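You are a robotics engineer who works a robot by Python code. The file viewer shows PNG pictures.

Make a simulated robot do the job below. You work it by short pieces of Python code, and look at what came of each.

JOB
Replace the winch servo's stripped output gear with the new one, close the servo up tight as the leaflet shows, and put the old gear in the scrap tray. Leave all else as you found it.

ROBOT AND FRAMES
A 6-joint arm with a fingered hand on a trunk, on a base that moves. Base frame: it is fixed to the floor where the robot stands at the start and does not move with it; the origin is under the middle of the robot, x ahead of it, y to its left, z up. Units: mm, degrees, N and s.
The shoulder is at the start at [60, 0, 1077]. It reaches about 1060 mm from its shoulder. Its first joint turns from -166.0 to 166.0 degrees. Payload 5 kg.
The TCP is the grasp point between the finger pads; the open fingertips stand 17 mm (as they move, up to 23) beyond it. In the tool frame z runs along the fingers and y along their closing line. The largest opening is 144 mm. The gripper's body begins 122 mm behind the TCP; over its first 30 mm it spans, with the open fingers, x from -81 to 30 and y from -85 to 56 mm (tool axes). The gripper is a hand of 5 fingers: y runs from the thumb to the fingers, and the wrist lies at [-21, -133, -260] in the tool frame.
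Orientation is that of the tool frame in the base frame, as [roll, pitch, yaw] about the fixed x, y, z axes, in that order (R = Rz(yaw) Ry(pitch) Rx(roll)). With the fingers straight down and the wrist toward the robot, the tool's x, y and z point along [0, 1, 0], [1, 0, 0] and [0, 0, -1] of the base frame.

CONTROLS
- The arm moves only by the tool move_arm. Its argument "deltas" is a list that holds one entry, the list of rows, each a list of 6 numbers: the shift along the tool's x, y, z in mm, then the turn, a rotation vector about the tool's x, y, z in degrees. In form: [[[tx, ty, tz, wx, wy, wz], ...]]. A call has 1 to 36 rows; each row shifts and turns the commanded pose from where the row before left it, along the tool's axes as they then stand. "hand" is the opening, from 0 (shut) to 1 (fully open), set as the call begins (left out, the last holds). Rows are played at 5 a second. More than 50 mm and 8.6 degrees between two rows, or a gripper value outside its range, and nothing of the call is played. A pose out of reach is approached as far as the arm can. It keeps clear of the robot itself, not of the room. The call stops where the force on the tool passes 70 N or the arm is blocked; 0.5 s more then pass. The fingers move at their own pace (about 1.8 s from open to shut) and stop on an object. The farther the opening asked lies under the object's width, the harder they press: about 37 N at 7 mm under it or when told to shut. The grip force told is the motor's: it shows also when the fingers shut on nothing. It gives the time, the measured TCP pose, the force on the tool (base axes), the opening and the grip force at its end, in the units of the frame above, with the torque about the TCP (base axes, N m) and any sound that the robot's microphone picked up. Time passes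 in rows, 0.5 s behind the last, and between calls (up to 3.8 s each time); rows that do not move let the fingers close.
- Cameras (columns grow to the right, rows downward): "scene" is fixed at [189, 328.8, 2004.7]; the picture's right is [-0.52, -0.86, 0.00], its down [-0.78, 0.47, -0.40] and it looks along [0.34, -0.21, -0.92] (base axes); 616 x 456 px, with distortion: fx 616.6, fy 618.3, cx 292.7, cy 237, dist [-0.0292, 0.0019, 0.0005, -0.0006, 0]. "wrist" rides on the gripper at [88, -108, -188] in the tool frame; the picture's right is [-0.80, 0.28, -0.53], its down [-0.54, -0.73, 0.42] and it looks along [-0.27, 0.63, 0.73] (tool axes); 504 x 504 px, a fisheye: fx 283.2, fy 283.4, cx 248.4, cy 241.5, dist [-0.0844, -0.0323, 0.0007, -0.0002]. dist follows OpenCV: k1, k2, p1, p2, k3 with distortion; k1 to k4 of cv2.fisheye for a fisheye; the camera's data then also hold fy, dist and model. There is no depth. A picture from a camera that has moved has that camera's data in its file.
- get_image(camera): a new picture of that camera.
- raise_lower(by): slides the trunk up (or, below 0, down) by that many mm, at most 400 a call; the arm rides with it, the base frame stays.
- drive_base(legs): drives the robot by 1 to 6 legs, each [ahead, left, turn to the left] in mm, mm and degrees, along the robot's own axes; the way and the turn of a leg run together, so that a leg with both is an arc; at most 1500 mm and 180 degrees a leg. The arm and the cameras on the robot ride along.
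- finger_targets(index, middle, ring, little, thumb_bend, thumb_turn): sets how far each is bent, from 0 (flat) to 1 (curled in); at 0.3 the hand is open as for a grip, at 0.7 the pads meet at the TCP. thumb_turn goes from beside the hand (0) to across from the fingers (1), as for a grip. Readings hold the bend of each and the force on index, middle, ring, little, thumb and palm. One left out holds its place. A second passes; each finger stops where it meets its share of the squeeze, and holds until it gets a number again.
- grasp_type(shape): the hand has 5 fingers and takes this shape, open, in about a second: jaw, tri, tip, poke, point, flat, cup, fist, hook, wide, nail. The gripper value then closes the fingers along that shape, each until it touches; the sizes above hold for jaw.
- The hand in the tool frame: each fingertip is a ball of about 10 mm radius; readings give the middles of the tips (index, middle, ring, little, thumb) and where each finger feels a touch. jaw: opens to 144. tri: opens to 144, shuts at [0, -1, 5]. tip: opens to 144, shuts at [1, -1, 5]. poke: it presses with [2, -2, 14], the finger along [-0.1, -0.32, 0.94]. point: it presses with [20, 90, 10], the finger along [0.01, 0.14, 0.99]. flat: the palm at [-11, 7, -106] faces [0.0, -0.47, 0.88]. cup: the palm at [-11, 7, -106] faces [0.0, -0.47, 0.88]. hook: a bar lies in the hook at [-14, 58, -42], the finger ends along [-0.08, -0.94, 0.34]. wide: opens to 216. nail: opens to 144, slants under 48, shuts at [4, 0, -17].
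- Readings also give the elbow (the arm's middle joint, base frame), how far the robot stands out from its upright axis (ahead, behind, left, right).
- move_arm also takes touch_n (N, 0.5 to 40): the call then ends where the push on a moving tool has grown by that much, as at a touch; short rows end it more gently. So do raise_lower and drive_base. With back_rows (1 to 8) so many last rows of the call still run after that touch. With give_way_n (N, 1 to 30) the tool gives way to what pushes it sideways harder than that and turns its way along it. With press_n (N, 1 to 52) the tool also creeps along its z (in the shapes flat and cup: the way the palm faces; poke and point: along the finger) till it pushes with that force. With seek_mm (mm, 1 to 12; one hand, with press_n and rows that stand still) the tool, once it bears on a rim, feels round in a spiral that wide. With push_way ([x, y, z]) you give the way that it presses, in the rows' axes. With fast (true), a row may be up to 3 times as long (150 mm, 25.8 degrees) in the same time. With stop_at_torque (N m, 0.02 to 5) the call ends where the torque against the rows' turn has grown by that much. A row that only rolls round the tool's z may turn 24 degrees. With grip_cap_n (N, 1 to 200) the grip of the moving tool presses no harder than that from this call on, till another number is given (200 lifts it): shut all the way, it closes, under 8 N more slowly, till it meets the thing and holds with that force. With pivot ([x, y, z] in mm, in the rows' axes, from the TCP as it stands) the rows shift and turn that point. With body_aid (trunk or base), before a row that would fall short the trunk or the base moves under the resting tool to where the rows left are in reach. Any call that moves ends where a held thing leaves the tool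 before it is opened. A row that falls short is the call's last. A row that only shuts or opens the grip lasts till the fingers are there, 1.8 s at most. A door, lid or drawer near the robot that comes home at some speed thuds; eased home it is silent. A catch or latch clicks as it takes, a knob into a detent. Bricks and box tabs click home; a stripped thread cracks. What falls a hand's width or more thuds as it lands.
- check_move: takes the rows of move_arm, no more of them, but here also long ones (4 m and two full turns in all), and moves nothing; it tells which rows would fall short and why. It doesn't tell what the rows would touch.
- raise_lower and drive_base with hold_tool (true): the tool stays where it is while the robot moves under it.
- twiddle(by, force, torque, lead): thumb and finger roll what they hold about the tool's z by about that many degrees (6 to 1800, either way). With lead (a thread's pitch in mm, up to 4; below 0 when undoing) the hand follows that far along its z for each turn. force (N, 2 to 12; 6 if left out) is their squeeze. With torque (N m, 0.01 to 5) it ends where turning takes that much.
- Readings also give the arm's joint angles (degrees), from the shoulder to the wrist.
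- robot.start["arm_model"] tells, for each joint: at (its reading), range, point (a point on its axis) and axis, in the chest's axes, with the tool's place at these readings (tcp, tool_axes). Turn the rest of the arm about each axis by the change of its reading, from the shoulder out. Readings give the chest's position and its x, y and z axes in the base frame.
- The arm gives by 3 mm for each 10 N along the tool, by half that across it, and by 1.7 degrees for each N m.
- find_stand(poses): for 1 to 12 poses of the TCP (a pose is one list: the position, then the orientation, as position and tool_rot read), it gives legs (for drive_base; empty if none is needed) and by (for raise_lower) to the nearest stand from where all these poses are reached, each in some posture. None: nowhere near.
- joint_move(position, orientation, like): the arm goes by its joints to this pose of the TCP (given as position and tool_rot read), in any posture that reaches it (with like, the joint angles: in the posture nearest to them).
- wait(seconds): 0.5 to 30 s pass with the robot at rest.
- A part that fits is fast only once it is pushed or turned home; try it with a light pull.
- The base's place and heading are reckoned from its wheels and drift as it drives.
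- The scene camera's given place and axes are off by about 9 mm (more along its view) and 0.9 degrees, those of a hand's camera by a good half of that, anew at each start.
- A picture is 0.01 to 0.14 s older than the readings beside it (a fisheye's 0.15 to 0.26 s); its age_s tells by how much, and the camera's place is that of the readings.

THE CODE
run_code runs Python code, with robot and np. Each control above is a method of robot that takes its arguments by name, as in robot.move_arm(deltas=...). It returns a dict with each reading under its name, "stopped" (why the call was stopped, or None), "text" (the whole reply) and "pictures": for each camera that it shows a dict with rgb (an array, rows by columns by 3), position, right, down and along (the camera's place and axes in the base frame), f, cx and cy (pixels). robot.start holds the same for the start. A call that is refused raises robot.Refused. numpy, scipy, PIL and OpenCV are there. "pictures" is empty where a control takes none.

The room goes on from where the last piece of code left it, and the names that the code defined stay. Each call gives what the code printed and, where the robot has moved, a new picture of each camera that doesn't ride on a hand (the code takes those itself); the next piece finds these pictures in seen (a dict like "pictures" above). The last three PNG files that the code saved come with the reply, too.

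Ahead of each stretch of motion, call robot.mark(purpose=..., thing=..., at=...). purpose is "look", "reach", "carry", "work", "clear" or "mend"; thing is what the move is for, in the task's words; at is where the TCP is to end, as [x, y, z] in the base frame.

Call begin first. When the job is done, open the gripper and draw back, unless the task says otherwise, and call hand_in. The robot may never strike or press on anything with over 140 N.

Request:
begin()

```text
The code runs in /workdir/runs/start0.
time_s: 0.0
position: [479.4, -202.7, 1057.2]
tool_rot: [-179.9, 0.0, 90.1]
wrist_force: [0.8, -0.1, 0.5]
moment: [0.0, 0.03, -0.02]
finger_gap: 143.8
grip_force: 0.0
shape: jaw
bend: [0.3, 0.3, 0.3, 0.3, 0.3, 0.97]
finger forces: [0.0, 0.1, 0.0, 0.0, 0.0, 0.0]
fingertips: [[9.3, 81.1, 5.5], [-15.4, 81.9, 6.5], [-39.2, 83.0, -0.3], [-61.0, 79.7, -25.6], [0.7, -82.7, 2.3]]
joint angles: [38.2, -11.6, 0.0, 123.0, 20.0, 50.0, -70.8]
elbow: [33.9, 24.3, 1427.6]
trunk travel left (down, up): [-486.0, 104.0]
robot x, y, heading: [1.9, -3.1, -0.1]
stands out: [587.0, 319.0, 319.0, 319.0]
chest position: [0.6, 0.3, 1076.4]
chest axes: [[1.0, 0.0, -0.0003], [0.0, 1.0, 0.0], [0.0003, 0.0, 1.0]]
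at 0 s; pictures: scene
```

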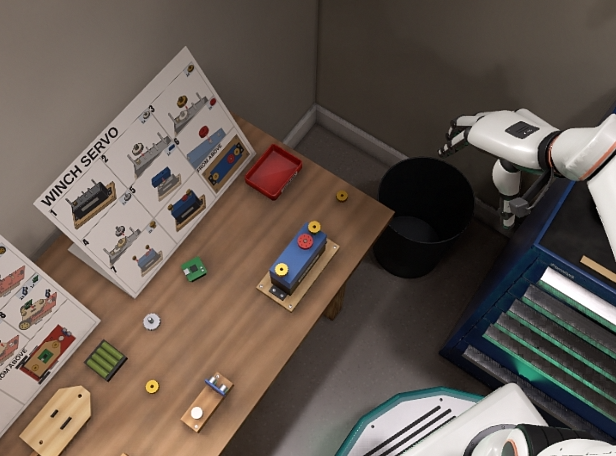

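```python
import json, cv2
from PIL import Image
print({k:v for k,v in robot.start.items() if k not in('pictures','text')})
s=robot.get_image(camera='scene'); w=robot.get_image(camera='wrist')
for r in (s,w):
    for k,p in r['pictures'].items():
        print(k,{a:b for a,b in p.items() if a!='rgb'})
S=s['pictures']['scene']; W=w['pictures']['wrist']
def up(rgb,box,k,name):
    im=Image.fromarray(rgb).crop(box); im=im.resize((im.width*k,im.height*k),Image.BICUBIC); im.save(name)
up(S['rgb'],(20,30,280,310),4,'a.png')
up(S['rgb'],(130,130,400,440),4,'b.png')
up(W['rgb'],(0,0,504,504),2,'c.png')
```

```text
{'stopped': None, 'time_s': 0.0, 'position': [479.4, -202.7, 1057.2], 'tool_rot': [-179.9, 0.0, 90.1], 'wrist_force': [0.8, -0.1, 0.5], 'moment': [0.0, 0.03, -0.02], 'finger_gap': 143.8, 'grip_force': 0.0, 'shape': 'jaw', 'bend': [0.3, 0.3, 0.3, 0.3, 0.3, 0.97], 'finger forces': [0.0, 0.1, 0.0, 0.0, 0.0, 0.0], 'fingertips': [[9.3, 81.1, 5.5], [-15.4, 81.9, 6.5], [-39.2, 83.0, -0.3], [-61.0, 79.7, -25.6], [0.7, -82.7, 2.3]], 'joint angles': [38.2, -11.6, 0.0, 123.0, 20.0, 50.0, -70.8], 'elbow': [33.9, 24.3, 1427.6], 'trunk travel left (down, up)': [-486.0, 104.0], 'robot x, y, heading': [1.9, -3.1, -0.1], 'stands out': [587.0, 319.0, 319.0, 319.0], 'chest position': [0.6, 0.3, 1076.4], 'chest axes': [[1.0, 0.0, -0.0003], [0.0, 1.0, 0.0], [0.0003, 0.0, 1.0]], 'arm_model': {'at': [38.16, -11.6, 0.0, 123.04, 19.98, 49.96, -70.75], 'range': [[-164.0, 164.0], [-84.0, 118.0], [0.0, 0.0], [2.0, 147.0], [-164.0, 164.0], [-164.0, 164.0], [-172.0, 172.0]], 'point': [[59.7, 0.0, -171.4], [59.6, 0.0, 0.3], [42.8, 13.2, 104.2], [33.7, 20.3, 354.6], [141.1, -64.0, 343.1], [345.3, -224.5, 241.2], [387.5, -224.5, 185.3]], 'axis': [[0.0003, 0.0, -1.0], [0.6178, 0.7863, 0.0002], [0.0, 0.0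, 0.0], [0.6178, 0.7863, 0.0002], [0.732, -0.5751, -0.3653], [0.9539, 0.2855, 0.0928], [0.6021, -0.0002, -0.7984]], 'slides': [False, False, False, False, False, False, False], 'tcp': [478.7, -203.2, -19.0], 'tool_axes': [[0.0, 1.0, -0.0002], [1.0, 0.0, 0.0004], [0.0004, -0.0002, -1.0]]}}
scene {'position': array([ 189. ,  328.8, 2004.7]), 'right': array([-0.5172, -0.8559,  0.    ]), 'down': array([-0.7842,  0.4739, -0.4006]), 'along': array([ 0.3429, -0.2072, -0.9162]), 'f': 616.6, 'cx': 292.7, 'cy': 237.0, 'fy': 618.3, 'dist': array([-0.0292,  0.0019,  0.0005, -0.0006,  0.    ]), 'model': 'radial', 'age_s': 0.089}
wrist {'position': array([ 372.3, -116. , 1245.6]), 'right': array([ 0.2831, -0.7966,  0.534 ]), 'down': array([-0.7264, -0.5417, -0.4229]), 'along': array([ 0.6262, -0.2682, -0.7321]), 'f': 283.2, 'cx': 248.4, 'cy': 241.5, 'fy': 283.4, 'dist': array([-0.0844, -0.0323,  0.0007, -0.0002]), 'model': 'fisheye', 'age_s': 0.247}
at 0 s; pictures: a.png, b.png, c.png
```

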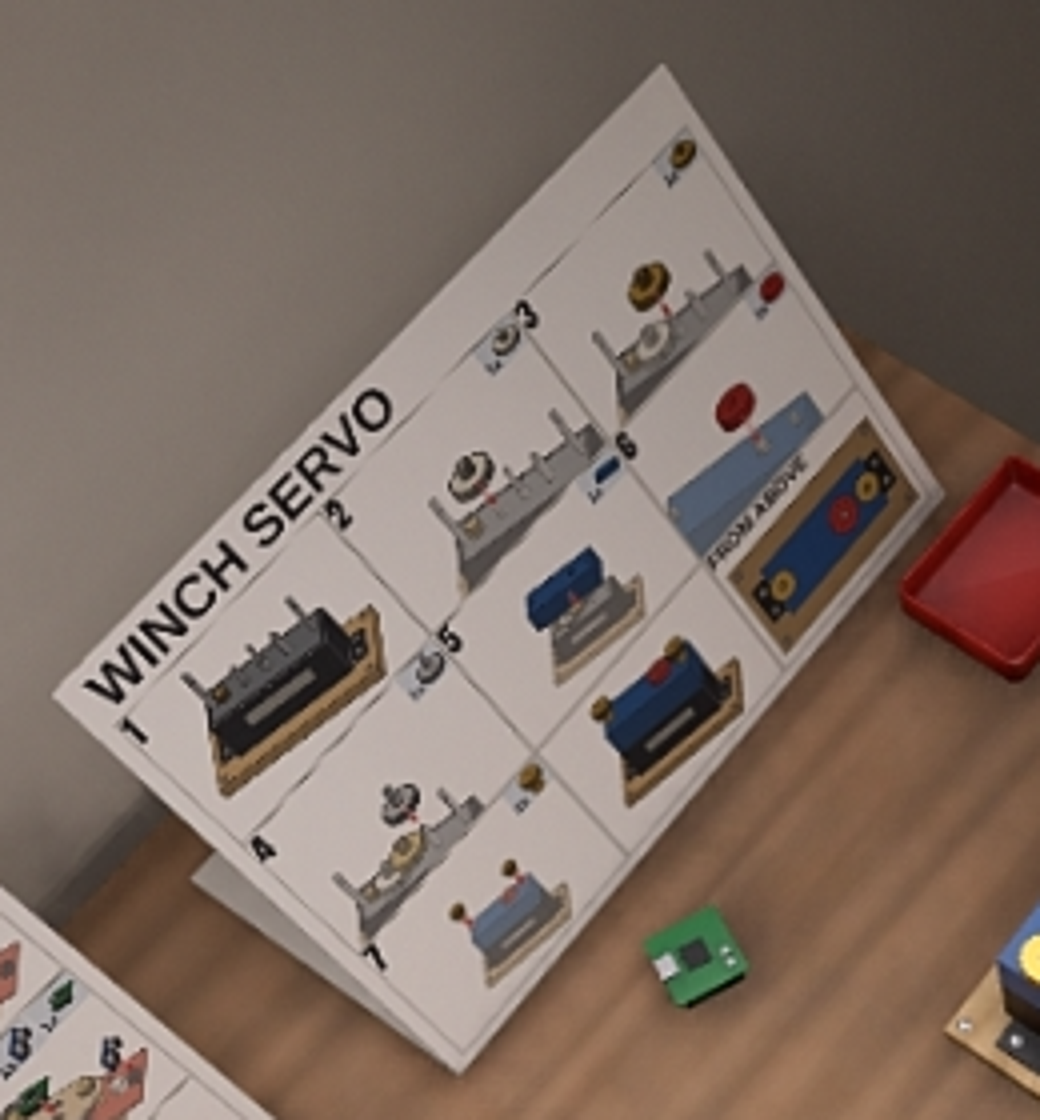

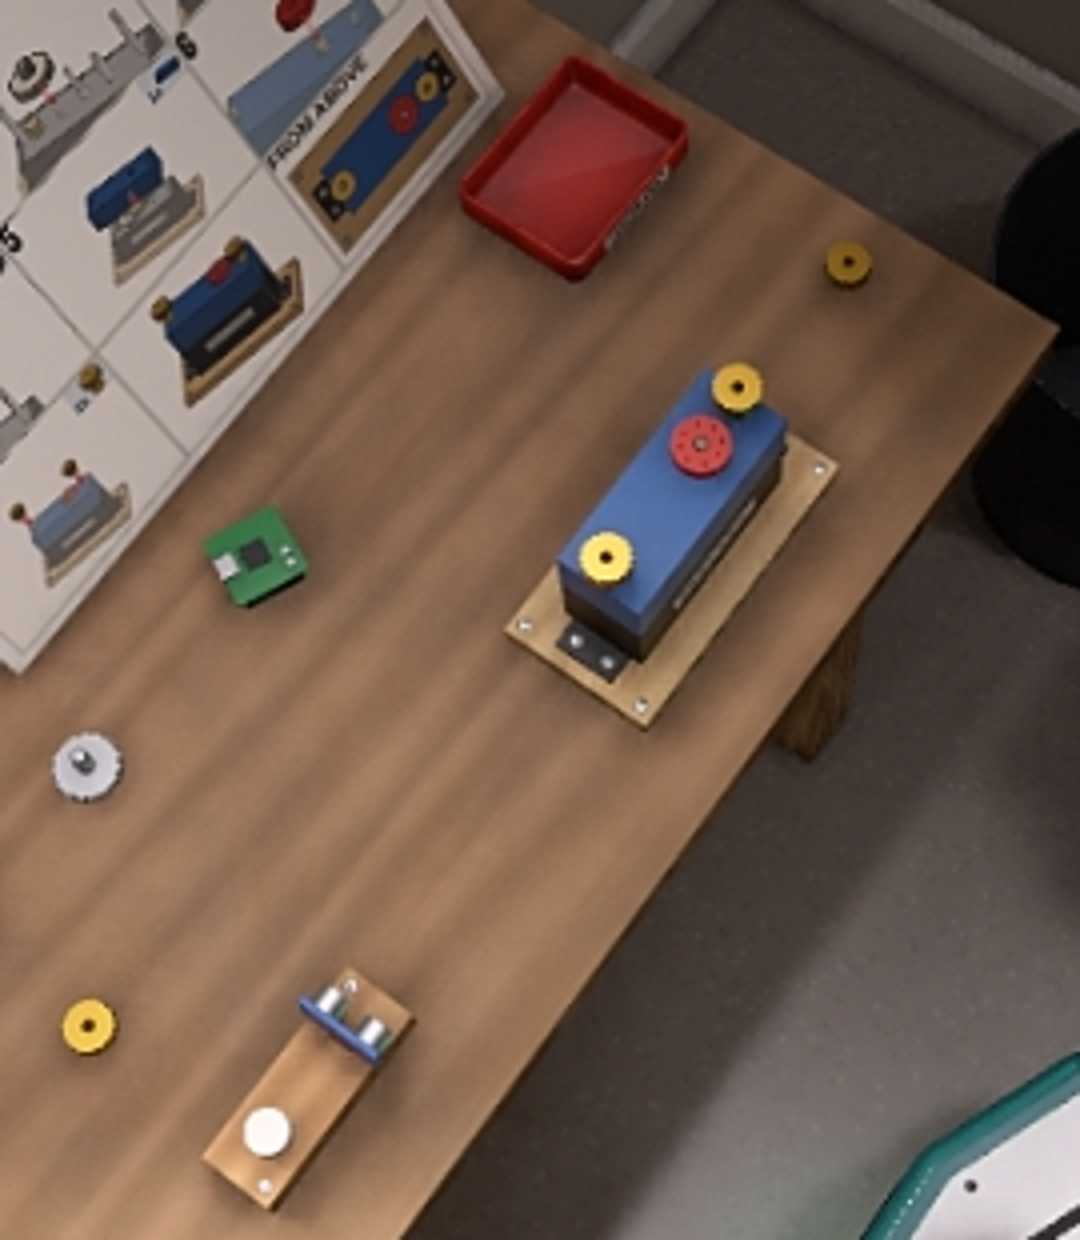

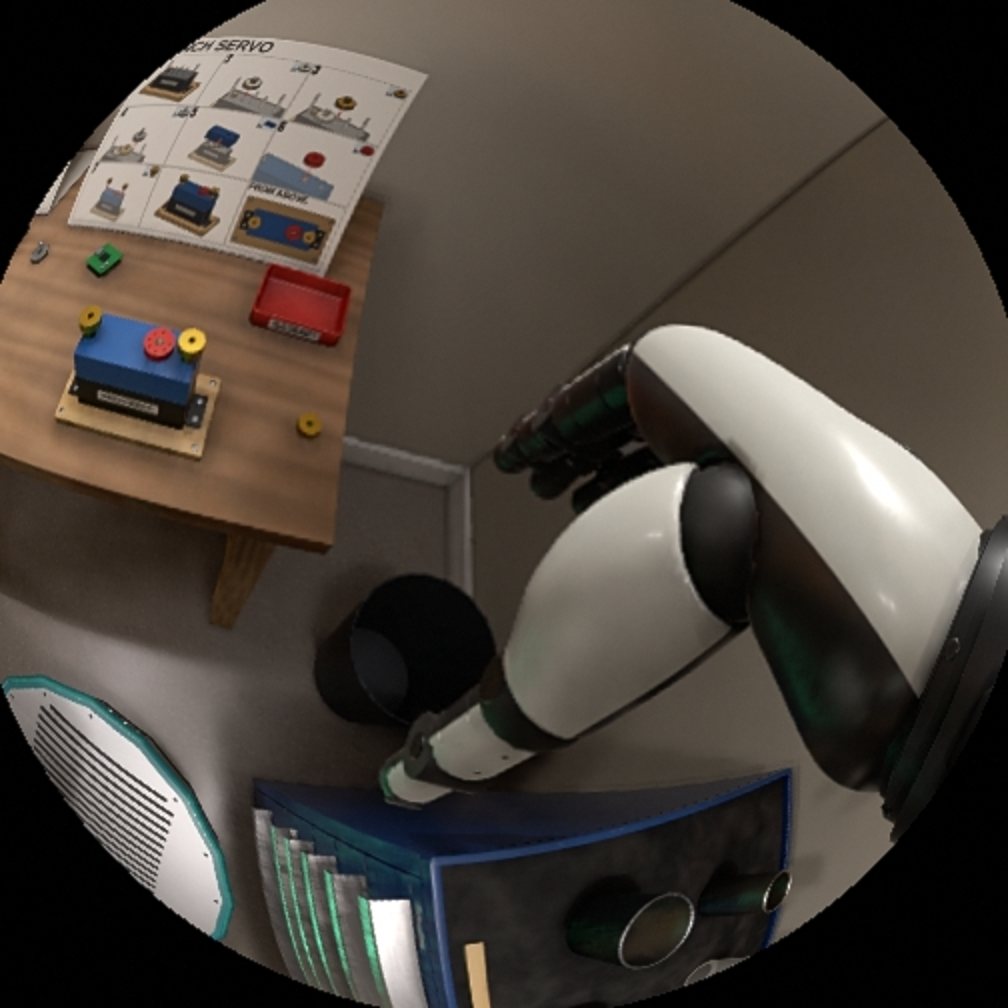

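```python
from scipy.spatial.transform import Rotation as Rot
from scipy.optimize import least_squares
def grab(cam,n=6):
    ps=[robot.get_image(camera=cam)['pictures'][cam] for _ in range(n)]
    p=dict(ps[-1]); p['rgb']=np.clip(np.mean([q['rgb'].astype(float) for q in ps],0)+.5,0,255).astype(np.uint8); return p
def KD(p): return np.array([[p['f'],0,p['cx']],[0,p['fy'],p['cy']],[0,0,1.]]), np.array(p['dist'],float)
def Rc(p): return np.array([p['right'],p['down'],p['along']],float)
def ray(p,uv):
    K,D=KD(p); a=np.array(uv,float).reshape(-1,1,2)
    n=(cv2.fisheye.undistortPoints(a,K,D) if p['model']=='fisheye' else cv2.undistortPoints(a,K,D)).reshape(-1,2)
    d=np.c_[n,np.ones(len(n))]@Rc(p); d/=np.linalg.norm(d,axis=1)[:,None]
    return d[0] if np.ndim(uv)==1 else d
def proj(p,X):
    X=np.array(X,float); c=(X.reshape(-1,3)-p['position'])@Rc(p).T; K,D=KD(p)
    if p['model']=='fisheye':
        r=np.hypot(c[:,0],c[:,1])+1e-12; th=np.arctan2(r,c[:,2]); td=th*(1+D[0]*th**2+D[1]*th**4+D[2]*th**6+D[3]*th**8)
        uv=np.c_[K[0,0]*td*c[:,0]/r+K[0,2],K[1,1]*td*c[:,1]/r+K[1,2]]
    else:
        x=c[:,0]/c[:,2]; y=c[:,1]/c[:,2]; r2=x*x+y*y; k=1+D[0]*r2+D[1]*r2**2+D[4]*r2**3
        uv=np.c_[K[0,0]*(x*k+2*D[2]*x*y+D[3]*(r2+2*x*x))+K[0,2],K[1,1]*(y*k+D[2]*(r2+2*y*y)+2*D[3]*x*y)+K[1,2]]
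    return uv[0] if X.ndim==1 else uv
def onz(p,uv,z):
    d=ray(p,uv); return p['position']+d*((z-p['position'][2])/d[...,2])[...,None]
def tri(obs):
    A=np.zeros((3,3)); b=np.zeros(3)
    for p,uv in obs:
        d=ray(p,uv); M=np.eye(3)-np.outer(d,d); A+=M; b+=M@p['position']
    X=np.linalg.solve(A,b); return X,[np.round(proj(p,X)-np.array(uv),1) for p,uv in obs]
np.set_printoptions(precision=1,suppress=True,linewidth=150)
S=grab('scene',12); W0=grab('wrist',12)
def sb(x,y): return (130+(x+.5)/4-.5,130+(y+.5)/4-.5)
def wc(x,y): return ((x+.5)/2-.5,(y+.5)/2-.5)
for n,a,b in [('nutL',(606,557),(90,317)),('nutR',(738,387),(192,341)),('horn',(701,443),(159,342)),('brass',(848,262),(309,424)),('corner',(1058,327),(332,542)),('plateFR',(838,466),(202,455)),('plateFL',(646,725),(55,415)),('gear',(87,767),(39,252))]:
    print(n,*tri([(S,sb(*a)),(W0,wc(*b))]))
src=np.float32([[20+54/4,30+693/4],[20+662/4,30+65/4],[20+943/4,30+495/4],[20+459/4,30+1072/4]])-.4
H=cv2.getPerspectiveTransform(src,np.float32([[0,0],[1400,0],[1400,1000],[0,1000]]))
Image.fromarray(cv2.warpPerspective(S['rgb'],H,(1400,1000),flags=cv2.INTER_CUBIC)).save('a.png')
up(W0['rgb'],(0,10,220,250),5,'b.png')
up(S['rgb'],(0,240,260,456),5,'c.png')
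```

```text
nutL [565.  129.7 899. ] [array([-1. , -3.8]), array([-3. ,  3.1])]
nutR [602.6  30.3 907.1] [array([-0.3, -2.7]), array([-2.7,  2. ])]
horn [592.   58.4 893.9] [array([-0.5, -3. ]), array([-2.8,  2.3])]
brass [662.2 -80.5 825.3] [array([ 0.1, -1.2]), array([-1.2,  0.6])]
corner [ 569.2 -150.8  837.1] [array([-0.1, -1.8]), array([-1.9,  1.3])]
plateFR [573.5 -15.4 816.1] [array([-0.8, -3.6]), array([-3.2,  2.9])]
plateFL [512.2 142.2 801.8] [array([-2.1, -4.7]), array([-2.9,  4.3])]
gear [644.5 394.5 786.2] [array([-1.4, -4.9]), array([-2.5,  2.8])]
at 0 s; pictures: a.png, b.png, c.png
```

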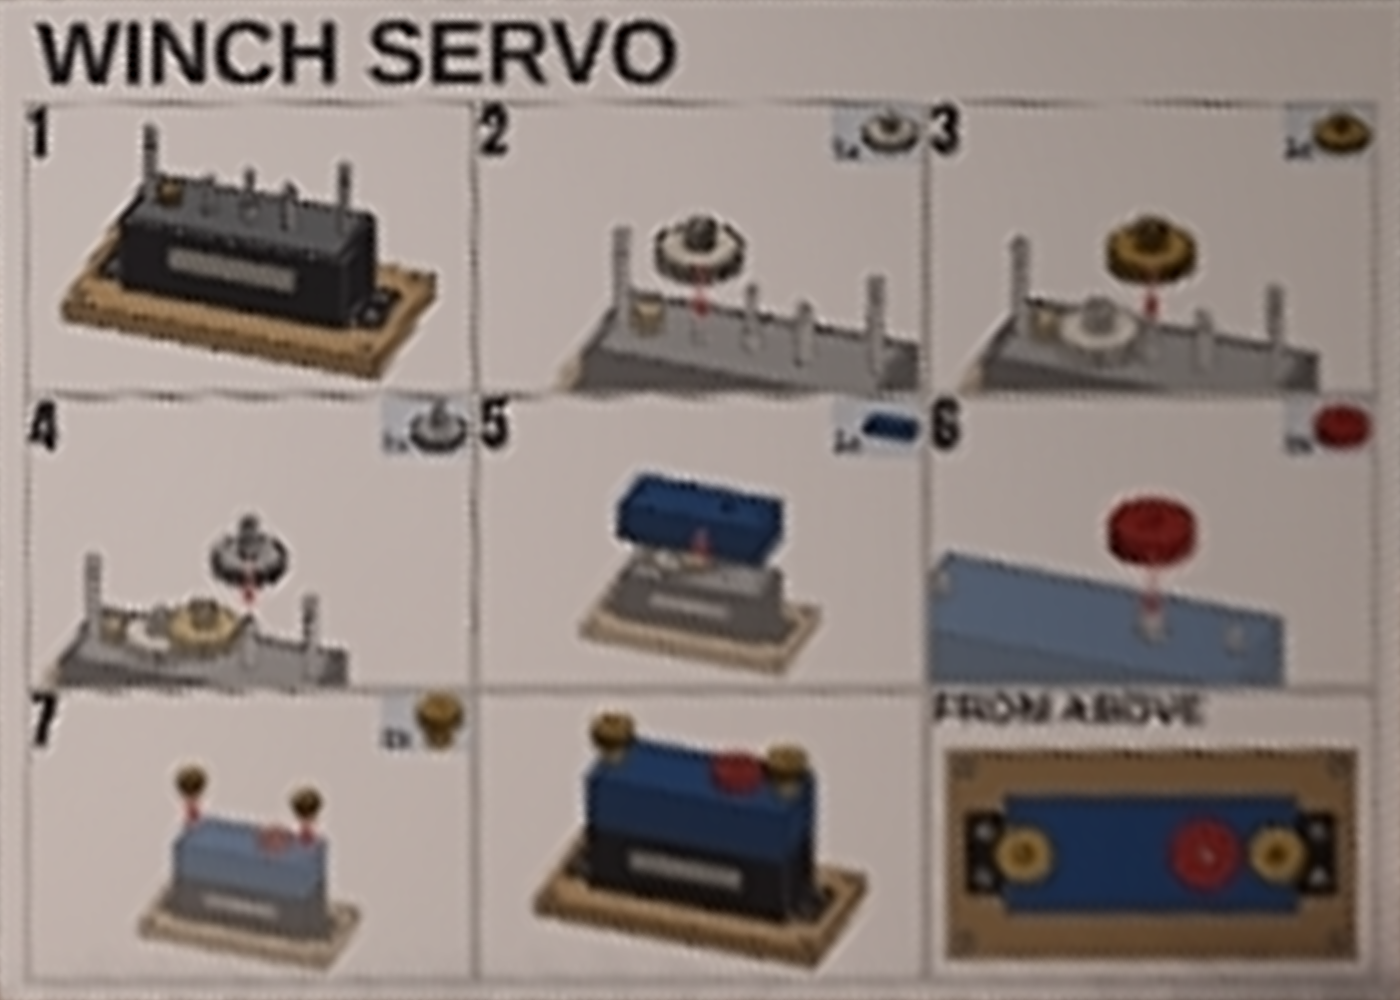

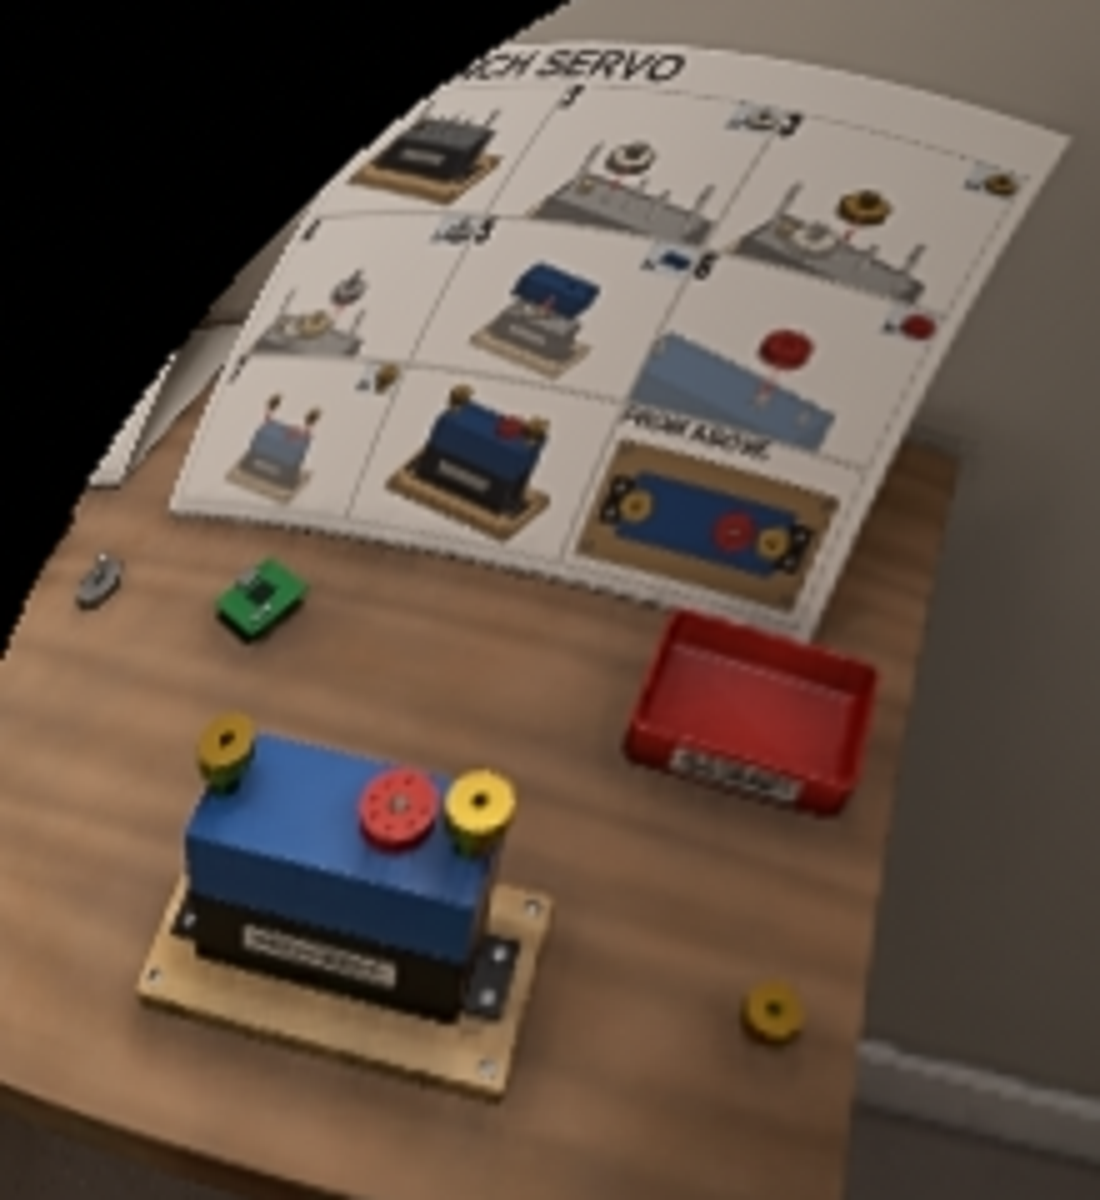

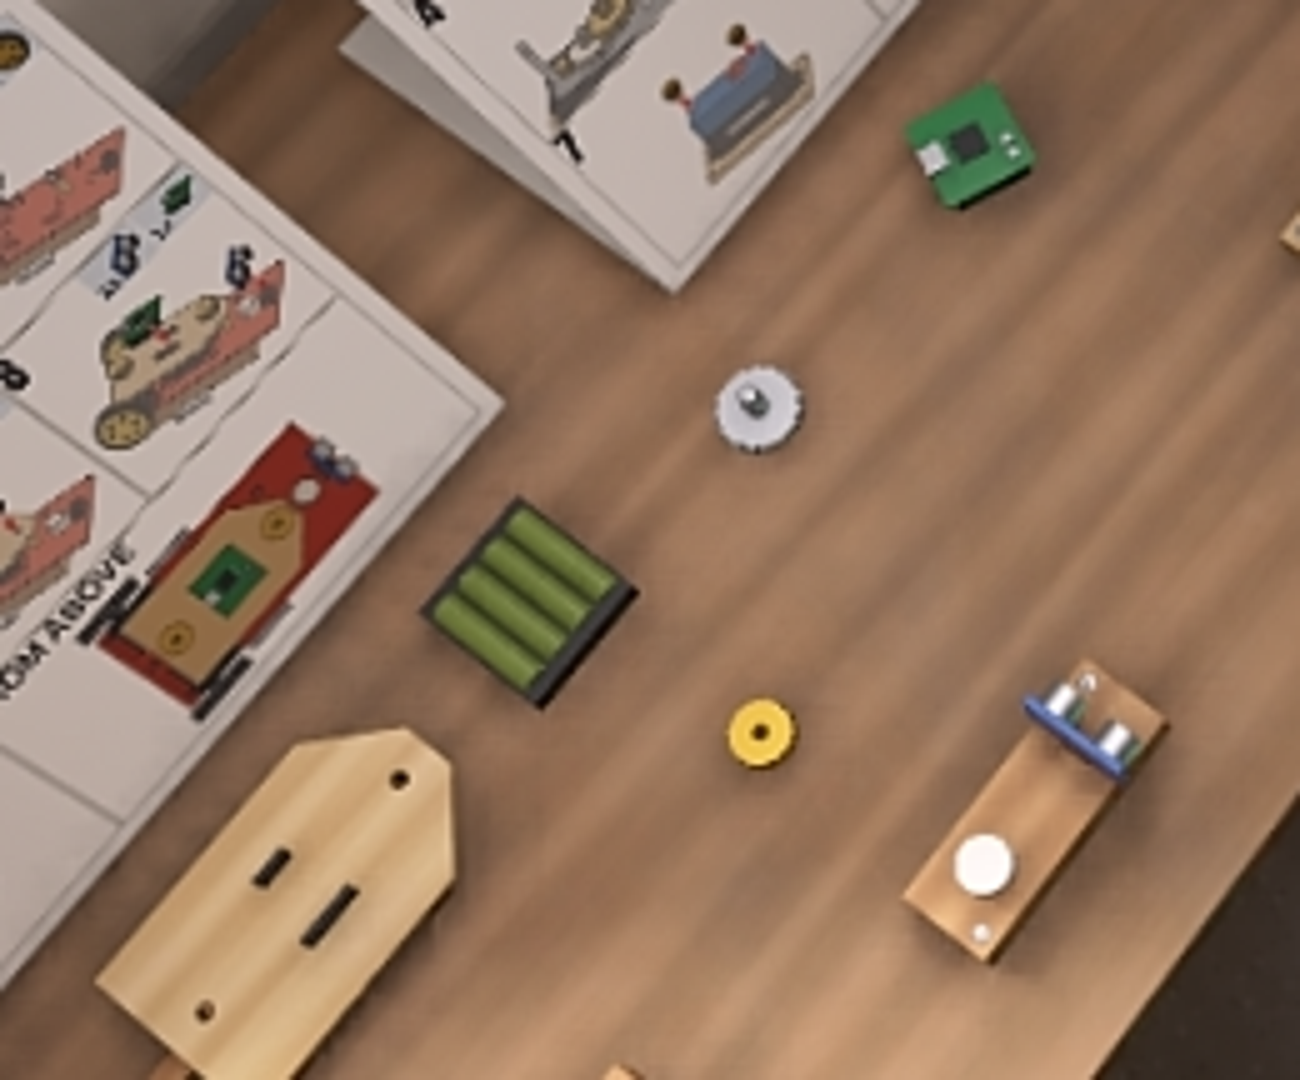

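```python
def topview(p,z,x0,x1,y0,y1,k=2,name=None,grid=50):
    # picture: up = +x, left = +y
    ys=y1-(np.arange(int((y1-y0)*k))+.5)/k; xs=x1-(np.arange(int((x1-x0)*k))+.5)/k
    Y,X=np.meshgrid(ys,xs); uv=proj(p,np.c_[X.ravel(),Y.ravel(),np.full(X.size,z)]).astype(np.float32)
    im=cv2.remap(p['rgb'],uv[:,0].reshape(X.shape),uv[:,1].reshape(X.shape),cv2.INTER_CUBIC)
    if grid:
        o=im.copy()
        for x in np.arange(np.ceil(x0/grid)*grid,x1,grid):
            r=int((x1-x)*k); cv2.line(o,(0,r),(o.shape[1],r),(255,255,255),1); cv2.putText(im,'%d'%x,(2,r-2),0,.45,(0,255,255),1);cv2.putText(o,'%d'%x,(2,r-2),0,.45,(0,255,255),1)
        for y in np.arange(np.ceil(y0/grid)*grid,y1,grid):
            c=int((y1-y)*k); cv2.line(o,(c,0),(c,o.shape[0]),(255,255,255),1); cv2.putText(im,'%d'%y,(c+2,12),0,.45,(0,255,255),1);cv2.putText(o,'%d'%y,(c+2,12),0,.45,(0,255,255),1)
        im=cv2.addWeighted(im,.75,o,.25,0)
    if name: Image.fromarray(im).save(name)
    return im
topview(S,800,350,950,-200,600,1.6,'a.png')
topview(W0,800,350,950,-200,600,1.6,'b.png')
for P in ([[600,30,900],[565,130,900],[645,395,810],[800,0,830],[690,180,815]],):
    print(robot.find_stand(poses=[p+[180,0,110] for p in P])['text'])
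```

```text
legs: []
by: 0.0
at 0 s; pictures: scene, a.png, b.png
```

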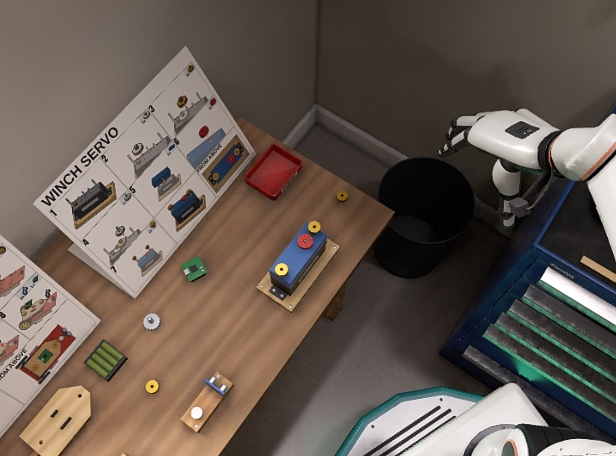

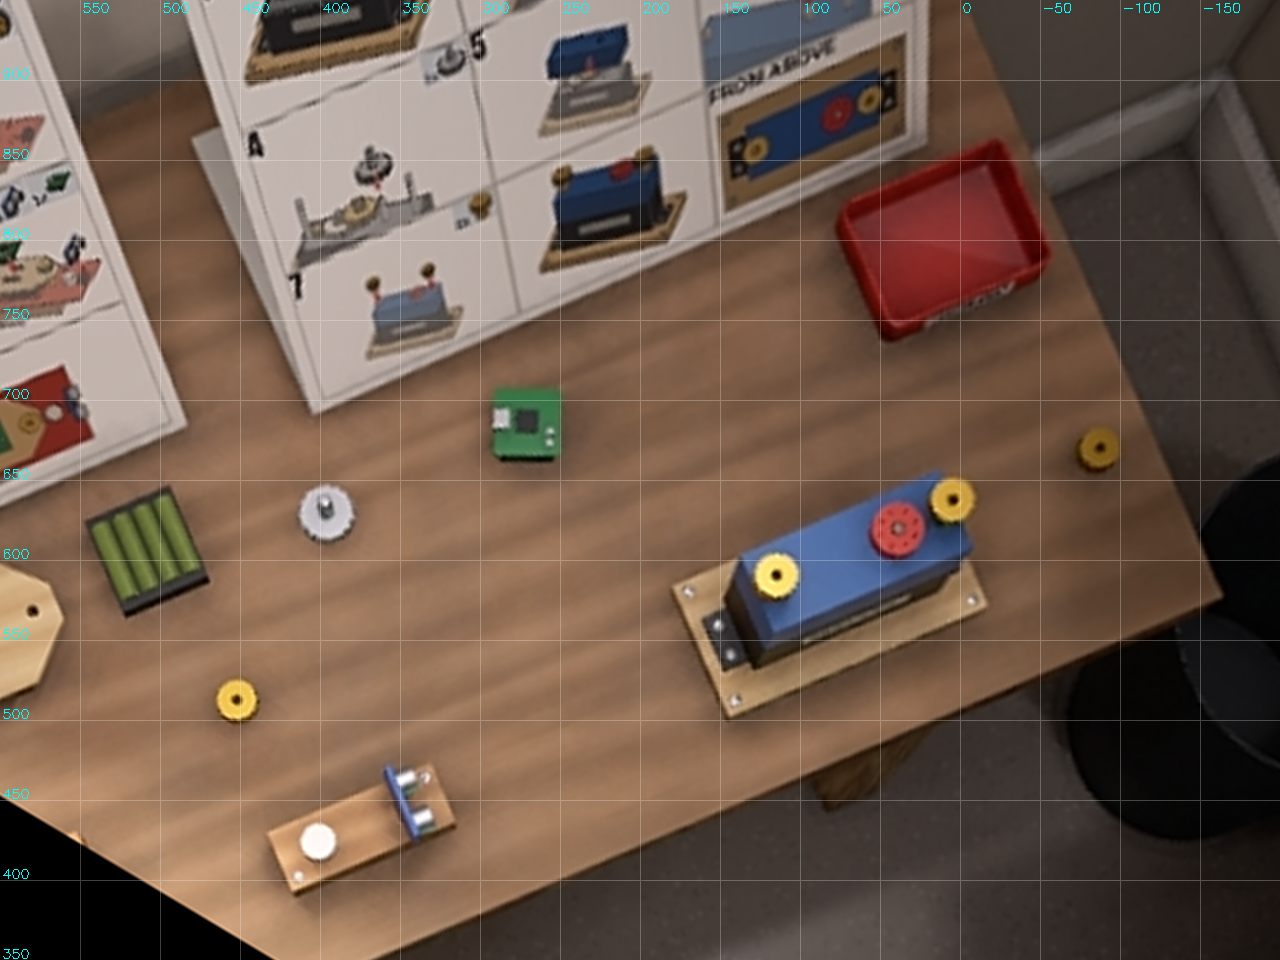

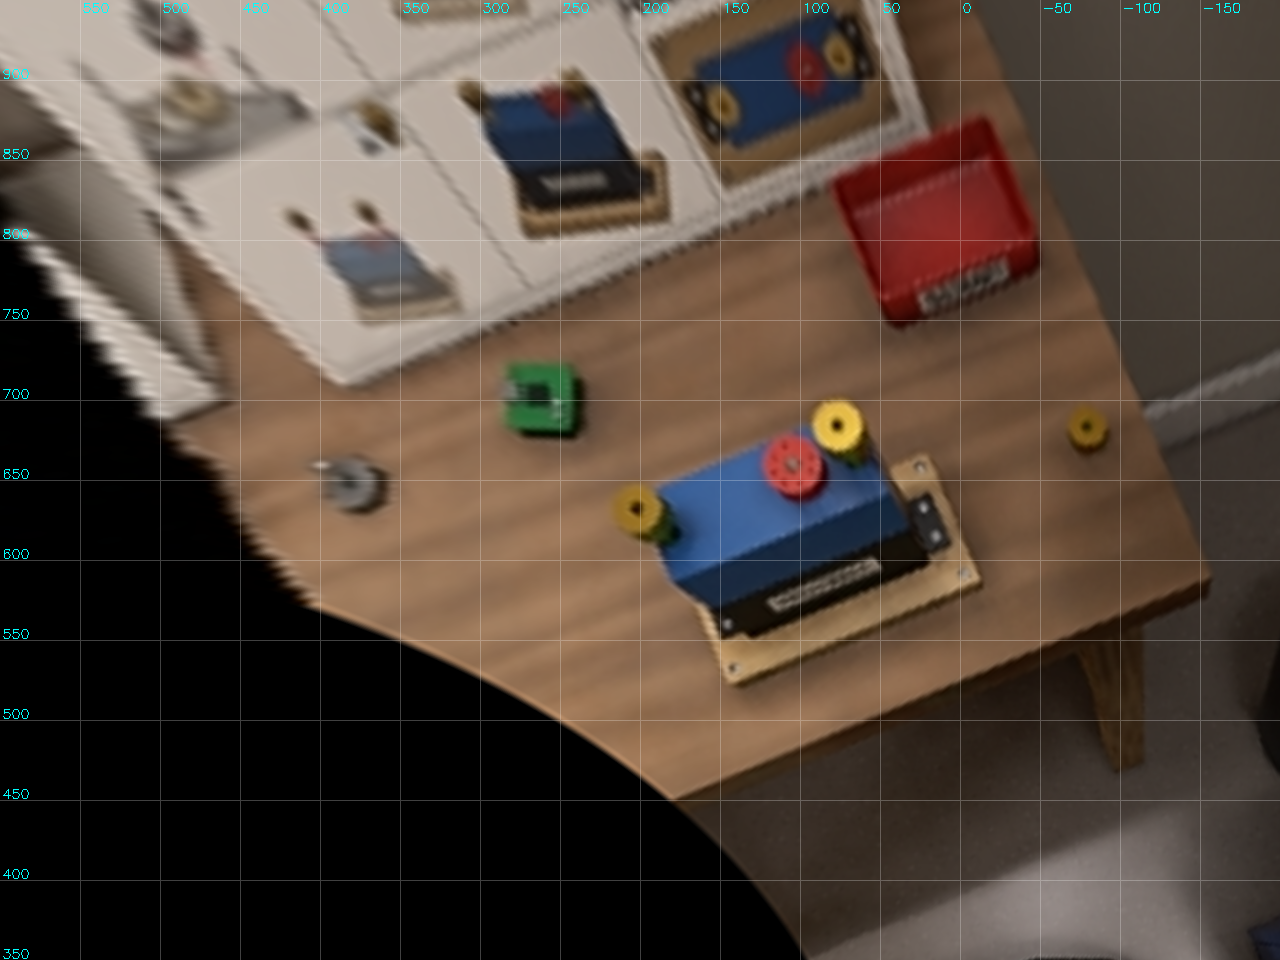

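```python
from scipy.interpolate import CubicSpline, PchipInterpolator
from scipy.spatial.transform import Slerp
LOG=[]; st=dict(robot.start)
def RR(rpy): return Rot.from_euler('xyz',rpy,degrees=True)
def DOWN(yaw): return RR([180,0,yaw])
cmdP=np.array(st['position']); cmdR=RR(st['tool_rot'])
def show(r,full=False):
    global st
    st=r; LOG.append(r)
    if full: print(r['text']); return r
    keys=['stopped','time_s','position','tool_rot','wrist_force','moment','finger_gap','grip_force','finger forces']
    print(' | '.join('%s %s'%(k,r.get(k)) for k in keys))
    extra={k:v for k,v in r.items() if k not in keys+['text','pictures','shape','bend','joint angles','elbow','trunk travel left (down, up)','robot x, y, heading','stands out','chest position','chest axes']}
    print('   ',extra)
    return r
def rows_from(Ps,Rs,P0,R0):
    rows=[]
    for P,R in zip(Ps,Rs):
        rows.append([float(x) for x in np.r_[R0.inv().apply(P-P0),(R0.inv()*R).as_rotvec(degrees=True)]]); P0,R0=P,R
    return rows
def plan(wps,R1=None,vmax=38,wmax=7,n=None,P0=None,R0=None):
    P0=cmdP if P0 is None else P0; R0=cmdR if R0 is None else R0; R1=R0 if R1 is None else R1
    pts=np.vstack([P0,np.array(wps,float).reshape(-1,3)])
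    d=np.r_[0,np.cumsum(np.linalg.norm(np.diff(pts,axis=0),axis=1)+1e-6)]
    f=PchipInterpolator(d,pts) if len(pts)>2 else (lambda s: pts[0]+np.outer(np.atleast_1d(s)/d[-1],pts[1]-pts[0]))
    ss=np.linspace(0,d[-1],400); pp=f(ss); L=np.r_[0,np.cumsum(np.linalg.norm(np.diff(pp,axis=0),axis=1)+1e-9)]
    ang=(R0.inv()*R1).magnitude()*180/np.pi
    if n is None: n=int(max(2,np.ceil(1.5*L[-1]/vmax),np.ceil(1.5*ang/wmax)))
    n=min(n,35)
    t=np.arange(1,n+1)/n; u=3*t**2-2*t**3
    Ps=f(np.interp(u*L[-1],L,ss)); sl=Slerp([0,1],Rot.concatenate([R0,R1]))
    return Ps,[sl(min(x,1)) for x in u]
def sync():
    global cmdP,cmdR
    cmdP=np.array(st['position']); cmdR=RR(st['tool_rot'])
def go(wps,R1=None,vmax=38,wmax=7,n=None,still=0,full=False,**kw):
    global cmdP,cmdR
    Ps,Rs=plan(wps,R1,vmax,wmax,n)
    rows=rows_from(Ps,Rs,cmdP,cmdR)+[[0.]*6]*still
    r=show(robot.move_arm(deltas=[rows],**kw),full)
    if r['stopped'] or 'press_n' in kw or 'give_way_n' in kw: sync()
    else: cmdP,cmdR=np.array(Ps[-1]),Rs[-1]
    return r
VIEWS={}
def view(name,n=8):
    p=grab('wrist',n); p['tcp']=np.array(st['position']); p['rot']=list(st['tool_rot']); p['tips']=np.array(st['fingertips']); VIEWS[name]=p; return p
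W0['tcp']=np.array(st['position']); W0['rot']=list(st['tool_rot']); W0['tips']=np.array(st['fingertips']); VIEWS['w0']=W0
robot.mark(purpose='reach',thing='right thumb nut',at=[602,32,905])
show(robot.grasp_type(shape='tip'),True)
go([[585,5,1000]],DOWN(110.5),hand=0.36,full=True)
W1=view('w1'); up(W1['rgb'],(0,0,504,504),2,'a.png')
```

```text
time_s: 0.9
position: [479.3, -202.8, 1057.2]
tool_rot: [-179.9, 0.1, 90.0]
wrist_force: [-0.5, 0.7, 0.1]
moment: [-0.02, -0.01, -0.02]
finger_gap: 140.0
grip_force: 0.1
shape: tip
bend: [0.32, 0.9, 0.94, 0.92, 0.31, 0.97]
finger forces: [0.0, 0.0, 0.1, 0.0, 0.0, 0.1]
fingertips: [[1.6, 75.1, 5.4], [-13.0, -5.0, -60.0], [-35.6, -9.8, -76.0], [-52.2, -13.2, -79.4], [0.7, -82.7, 2.3]]
joint angles: [38.1, -11.7, 0.0, 123.1, 20.0, 49.9, -70.7]
elbow: [33.9, 24.3, 1427.6]
trunk travel left (down, up): [-486.0, 104.0]
robot x, y, heading: [1.9, -3.1, -0.1]
stands out: [569.0, 319.0, 319.0, 319.0]
chest position: [0.5, 0.3, 1076.4]
chest axes: [[1.0, 0.0, -0.0003], [0.0, 1.0, 0.0], [0.0003, 0.0, 1.0]]
time_s: 3.5
position: [585.7, 5.3, 999.0]
tool_rot: [-180.0, 0.1, 110.3]
wrist_force: [0.2, 0.0, 0.7]
moment: [-0.01, -0.04, 0.01]
finger_gap: 51.0
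grip_force: 0.0
shape: tip
bend: [0.55, 0.93, 0.95, 0.96, 0.55, 1.0]
finger forces: [0.1, 0.0, 0.0, 0.1, 0.0, 0.0]
fingertips: [[-0.8, 35.7, 6.0], [-12.9, -5.4, -66.6], [-34.9, -9.9, -79.5], [-50.9, -12.2, -87.8], [0.8, -36.7, 3.8]]
joint angles: [8.6, -0.5, 0.0, 120.3, 24.7, 36.2, -63.1]
elbow: [95.2, -6.0, 1430.7]
joints allow a turn about the tool's z of: [10.0, -100.0]
trunk travel left (down, up): [-486.0, 104.0]
robot x, y, heading: [1.9, -3.1, -0.1]
stands out: [654.0, 319.0, 319.0, 319.0]
chest position: [0.9, 0.7, 1076.4]
chest axes: [[1.0, 0.0, -0.0007], [0.0, 1.0, -0.0003], [0.0007, 0.0003, 1.0]]
at 4 s; pictures: scene, a.png
```

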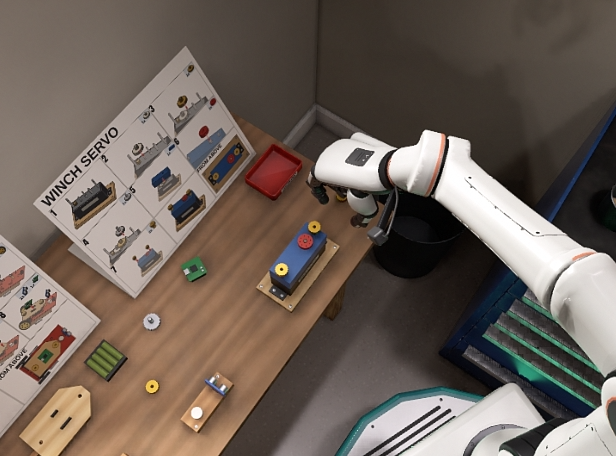

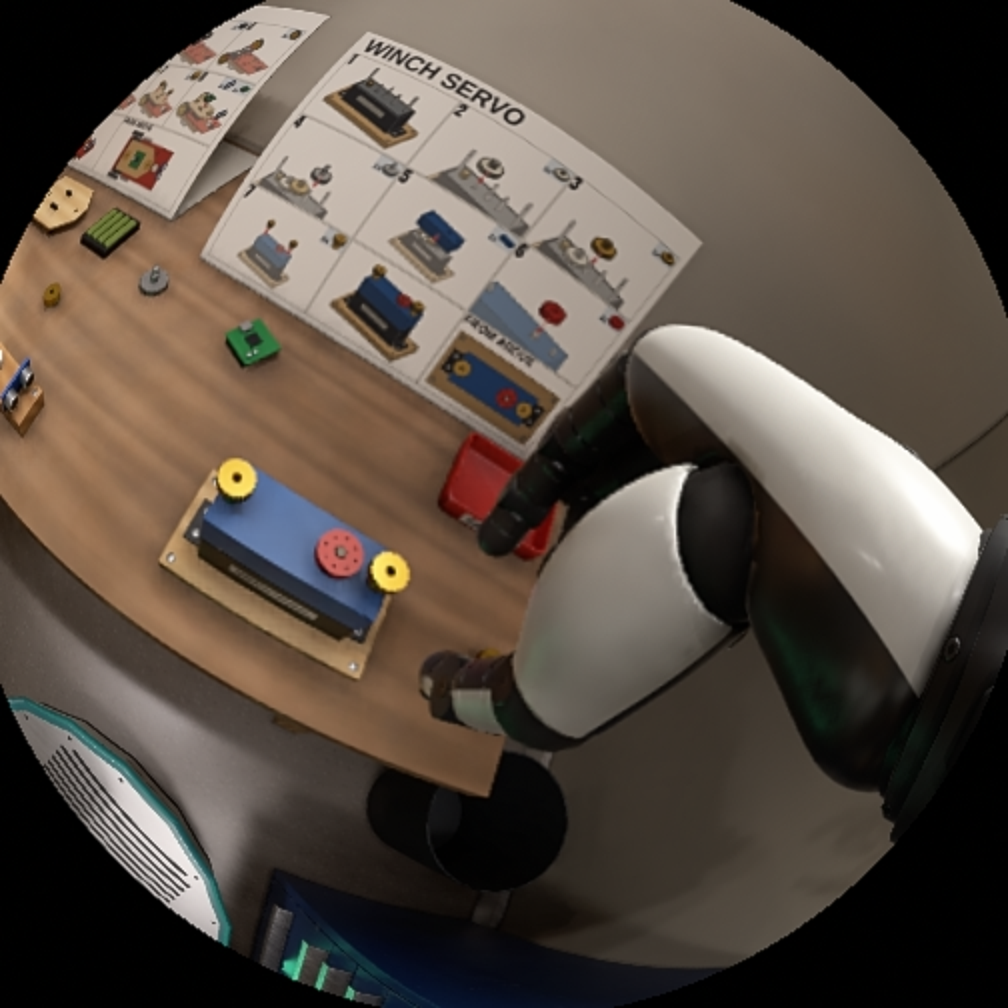

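```python
def crop(p,c,r=20,k=8,marks=(),gain=1.0):
    M=np.array([[1/k,0,c[0]-r+.5/k],[0,1/k,c[1]-r+.5/k]])
    im=cv2.warpAffine(p['rgb'],M,(int(2*r*k),int(2*r*k)),flags=cv2.INTER_CUBIC|cv2.WARP_INVERSE_MAP)
    if gain!=1: im=(255*(im/255.)**(1/gain)).astype(np.uint8)
    for m in marks:
        q=((np.array(m)-c+r)*k-.5); cv2.circle(im,(int(round(q[0]*8)),int(round(q[1]*8))),12,(0,255,0),-1,cv2.LINE_AA,3)
    return im
def tile(ims,cols,name):
    h,w=ims[0].shape[:2]; rows=-(-len(ims)//cols); o=np.zeros((rows*h,cols*w,3),np.uint8)
    for i,m in enumerate(ims): o[i//cols*h:(i//cols+1)*h,i%cols*w:(i%cols+1)*w]=m
    Image.fromarray(o).save(name)
def blob(p,c,sign,r=2.0,ch=None):
    g=p['rgb'].astype(np.float32); g=g.mean(2) if ch is None else g@np.float32(ch)
    c=np.array(c,float); k=10; R=6
    M=np.array([[1/k,0,c[0]-R],[0,1/k,c[1]-R]])
    a=cv2.warpAffine(g,M,(2*R*k+1,2*R*k+1),flags=cv2.INTER_LANCZOS4|cv2.WARP_INVERSE_MAP)*sign
    d=cv2.GaussianBlur(a,(0,0),r*k*.4)-cv2.GaussianBlur(a,(0,0),r*k*.7)
    Y,X=np.mgrid[:d.shape[0],:d.shape[1]]; d[np.hypot(X-R*k,Y-R*k)>2.2*k]=-1e9
    y,x=np.unravel_index(d.argmax(),d.shape); return np.array([c[0]-R+x/k,c[1]-R+y/k])
def wb(x,y): return ((x+.5)/5-.5,10+(y+.5)/5-.5)
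def sa(x,y): return (20+(x+.5)/4-.5,30+(y+.5)/4-.5)
def sc(x,y): return ((x+.5)/5-.5,240+(y+.5)/5-.5)
VIEWS['S']=S
OBS={}
def add(name,v,uv,sign=0,r=2.0,ch=None):
    uv=blob(VIEWS[v],uv,sign,r,ch) if sign else np.array(uv,float); OBS.setdefault(name,{})[v]=uv
for n,sg,a,b,c in [('nutL',-1,sb(606,557),wb(226,740),wc(237,478)),('nutR',-1,sb(738,387),wb(480,801),wc(390,571)),
  ('scrFL',1,sb(641,705),wb(154,974),wc(171,558)),('scrFR',1,sb(819,469),wb(487,1069),wc(353,666)),('scrBL',1,sb(524,625),None,wc(215,478)),
  ('brass',-1,sb(848,262),wb(774,1009),None),('brass2',-1,sc(760,732),None,wc(50,293)),('chip',-1,sb(255,553),wb(261,593),wc(252,340)),
  ('lfTR',0,sa(662,64),wb(1071,137),wc(702,242)),('lfBL',0,sa(459,1074),wb(170,511),wc(201,256)),('lfTL',0,sa(53,693),None,wc(366,31)),
  ('tabC',0,sb(1059,327),wc(333,543),wc(490,794)),('lf2BR',0,sc(505,403),None,wc(172,216)),('plFR',0,sb(839,466),wb(505,1087),wc(360,677)),('plFL',0,sb(646,724),wb(138,993),wc(159,562))]:
    for v,uv in zip(('S','w0','w1'),(a,b,c)):
        if uv is not None: add(n,v,uv,sg)
for v,uv in zip(('S','w0','w1'),(sb(701,443),wb(399,804),wc(340,552))): add('horn',v,uv,1,3.0,[0,.5,.5])
ims=[crop(VIEWS[v],uv,8,9,[uv]) for n in OBS for v,uv in OBS[n].items()]
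tile(ims,9,'a.png')
```

```text
at 4 s; pictures: a.png
```

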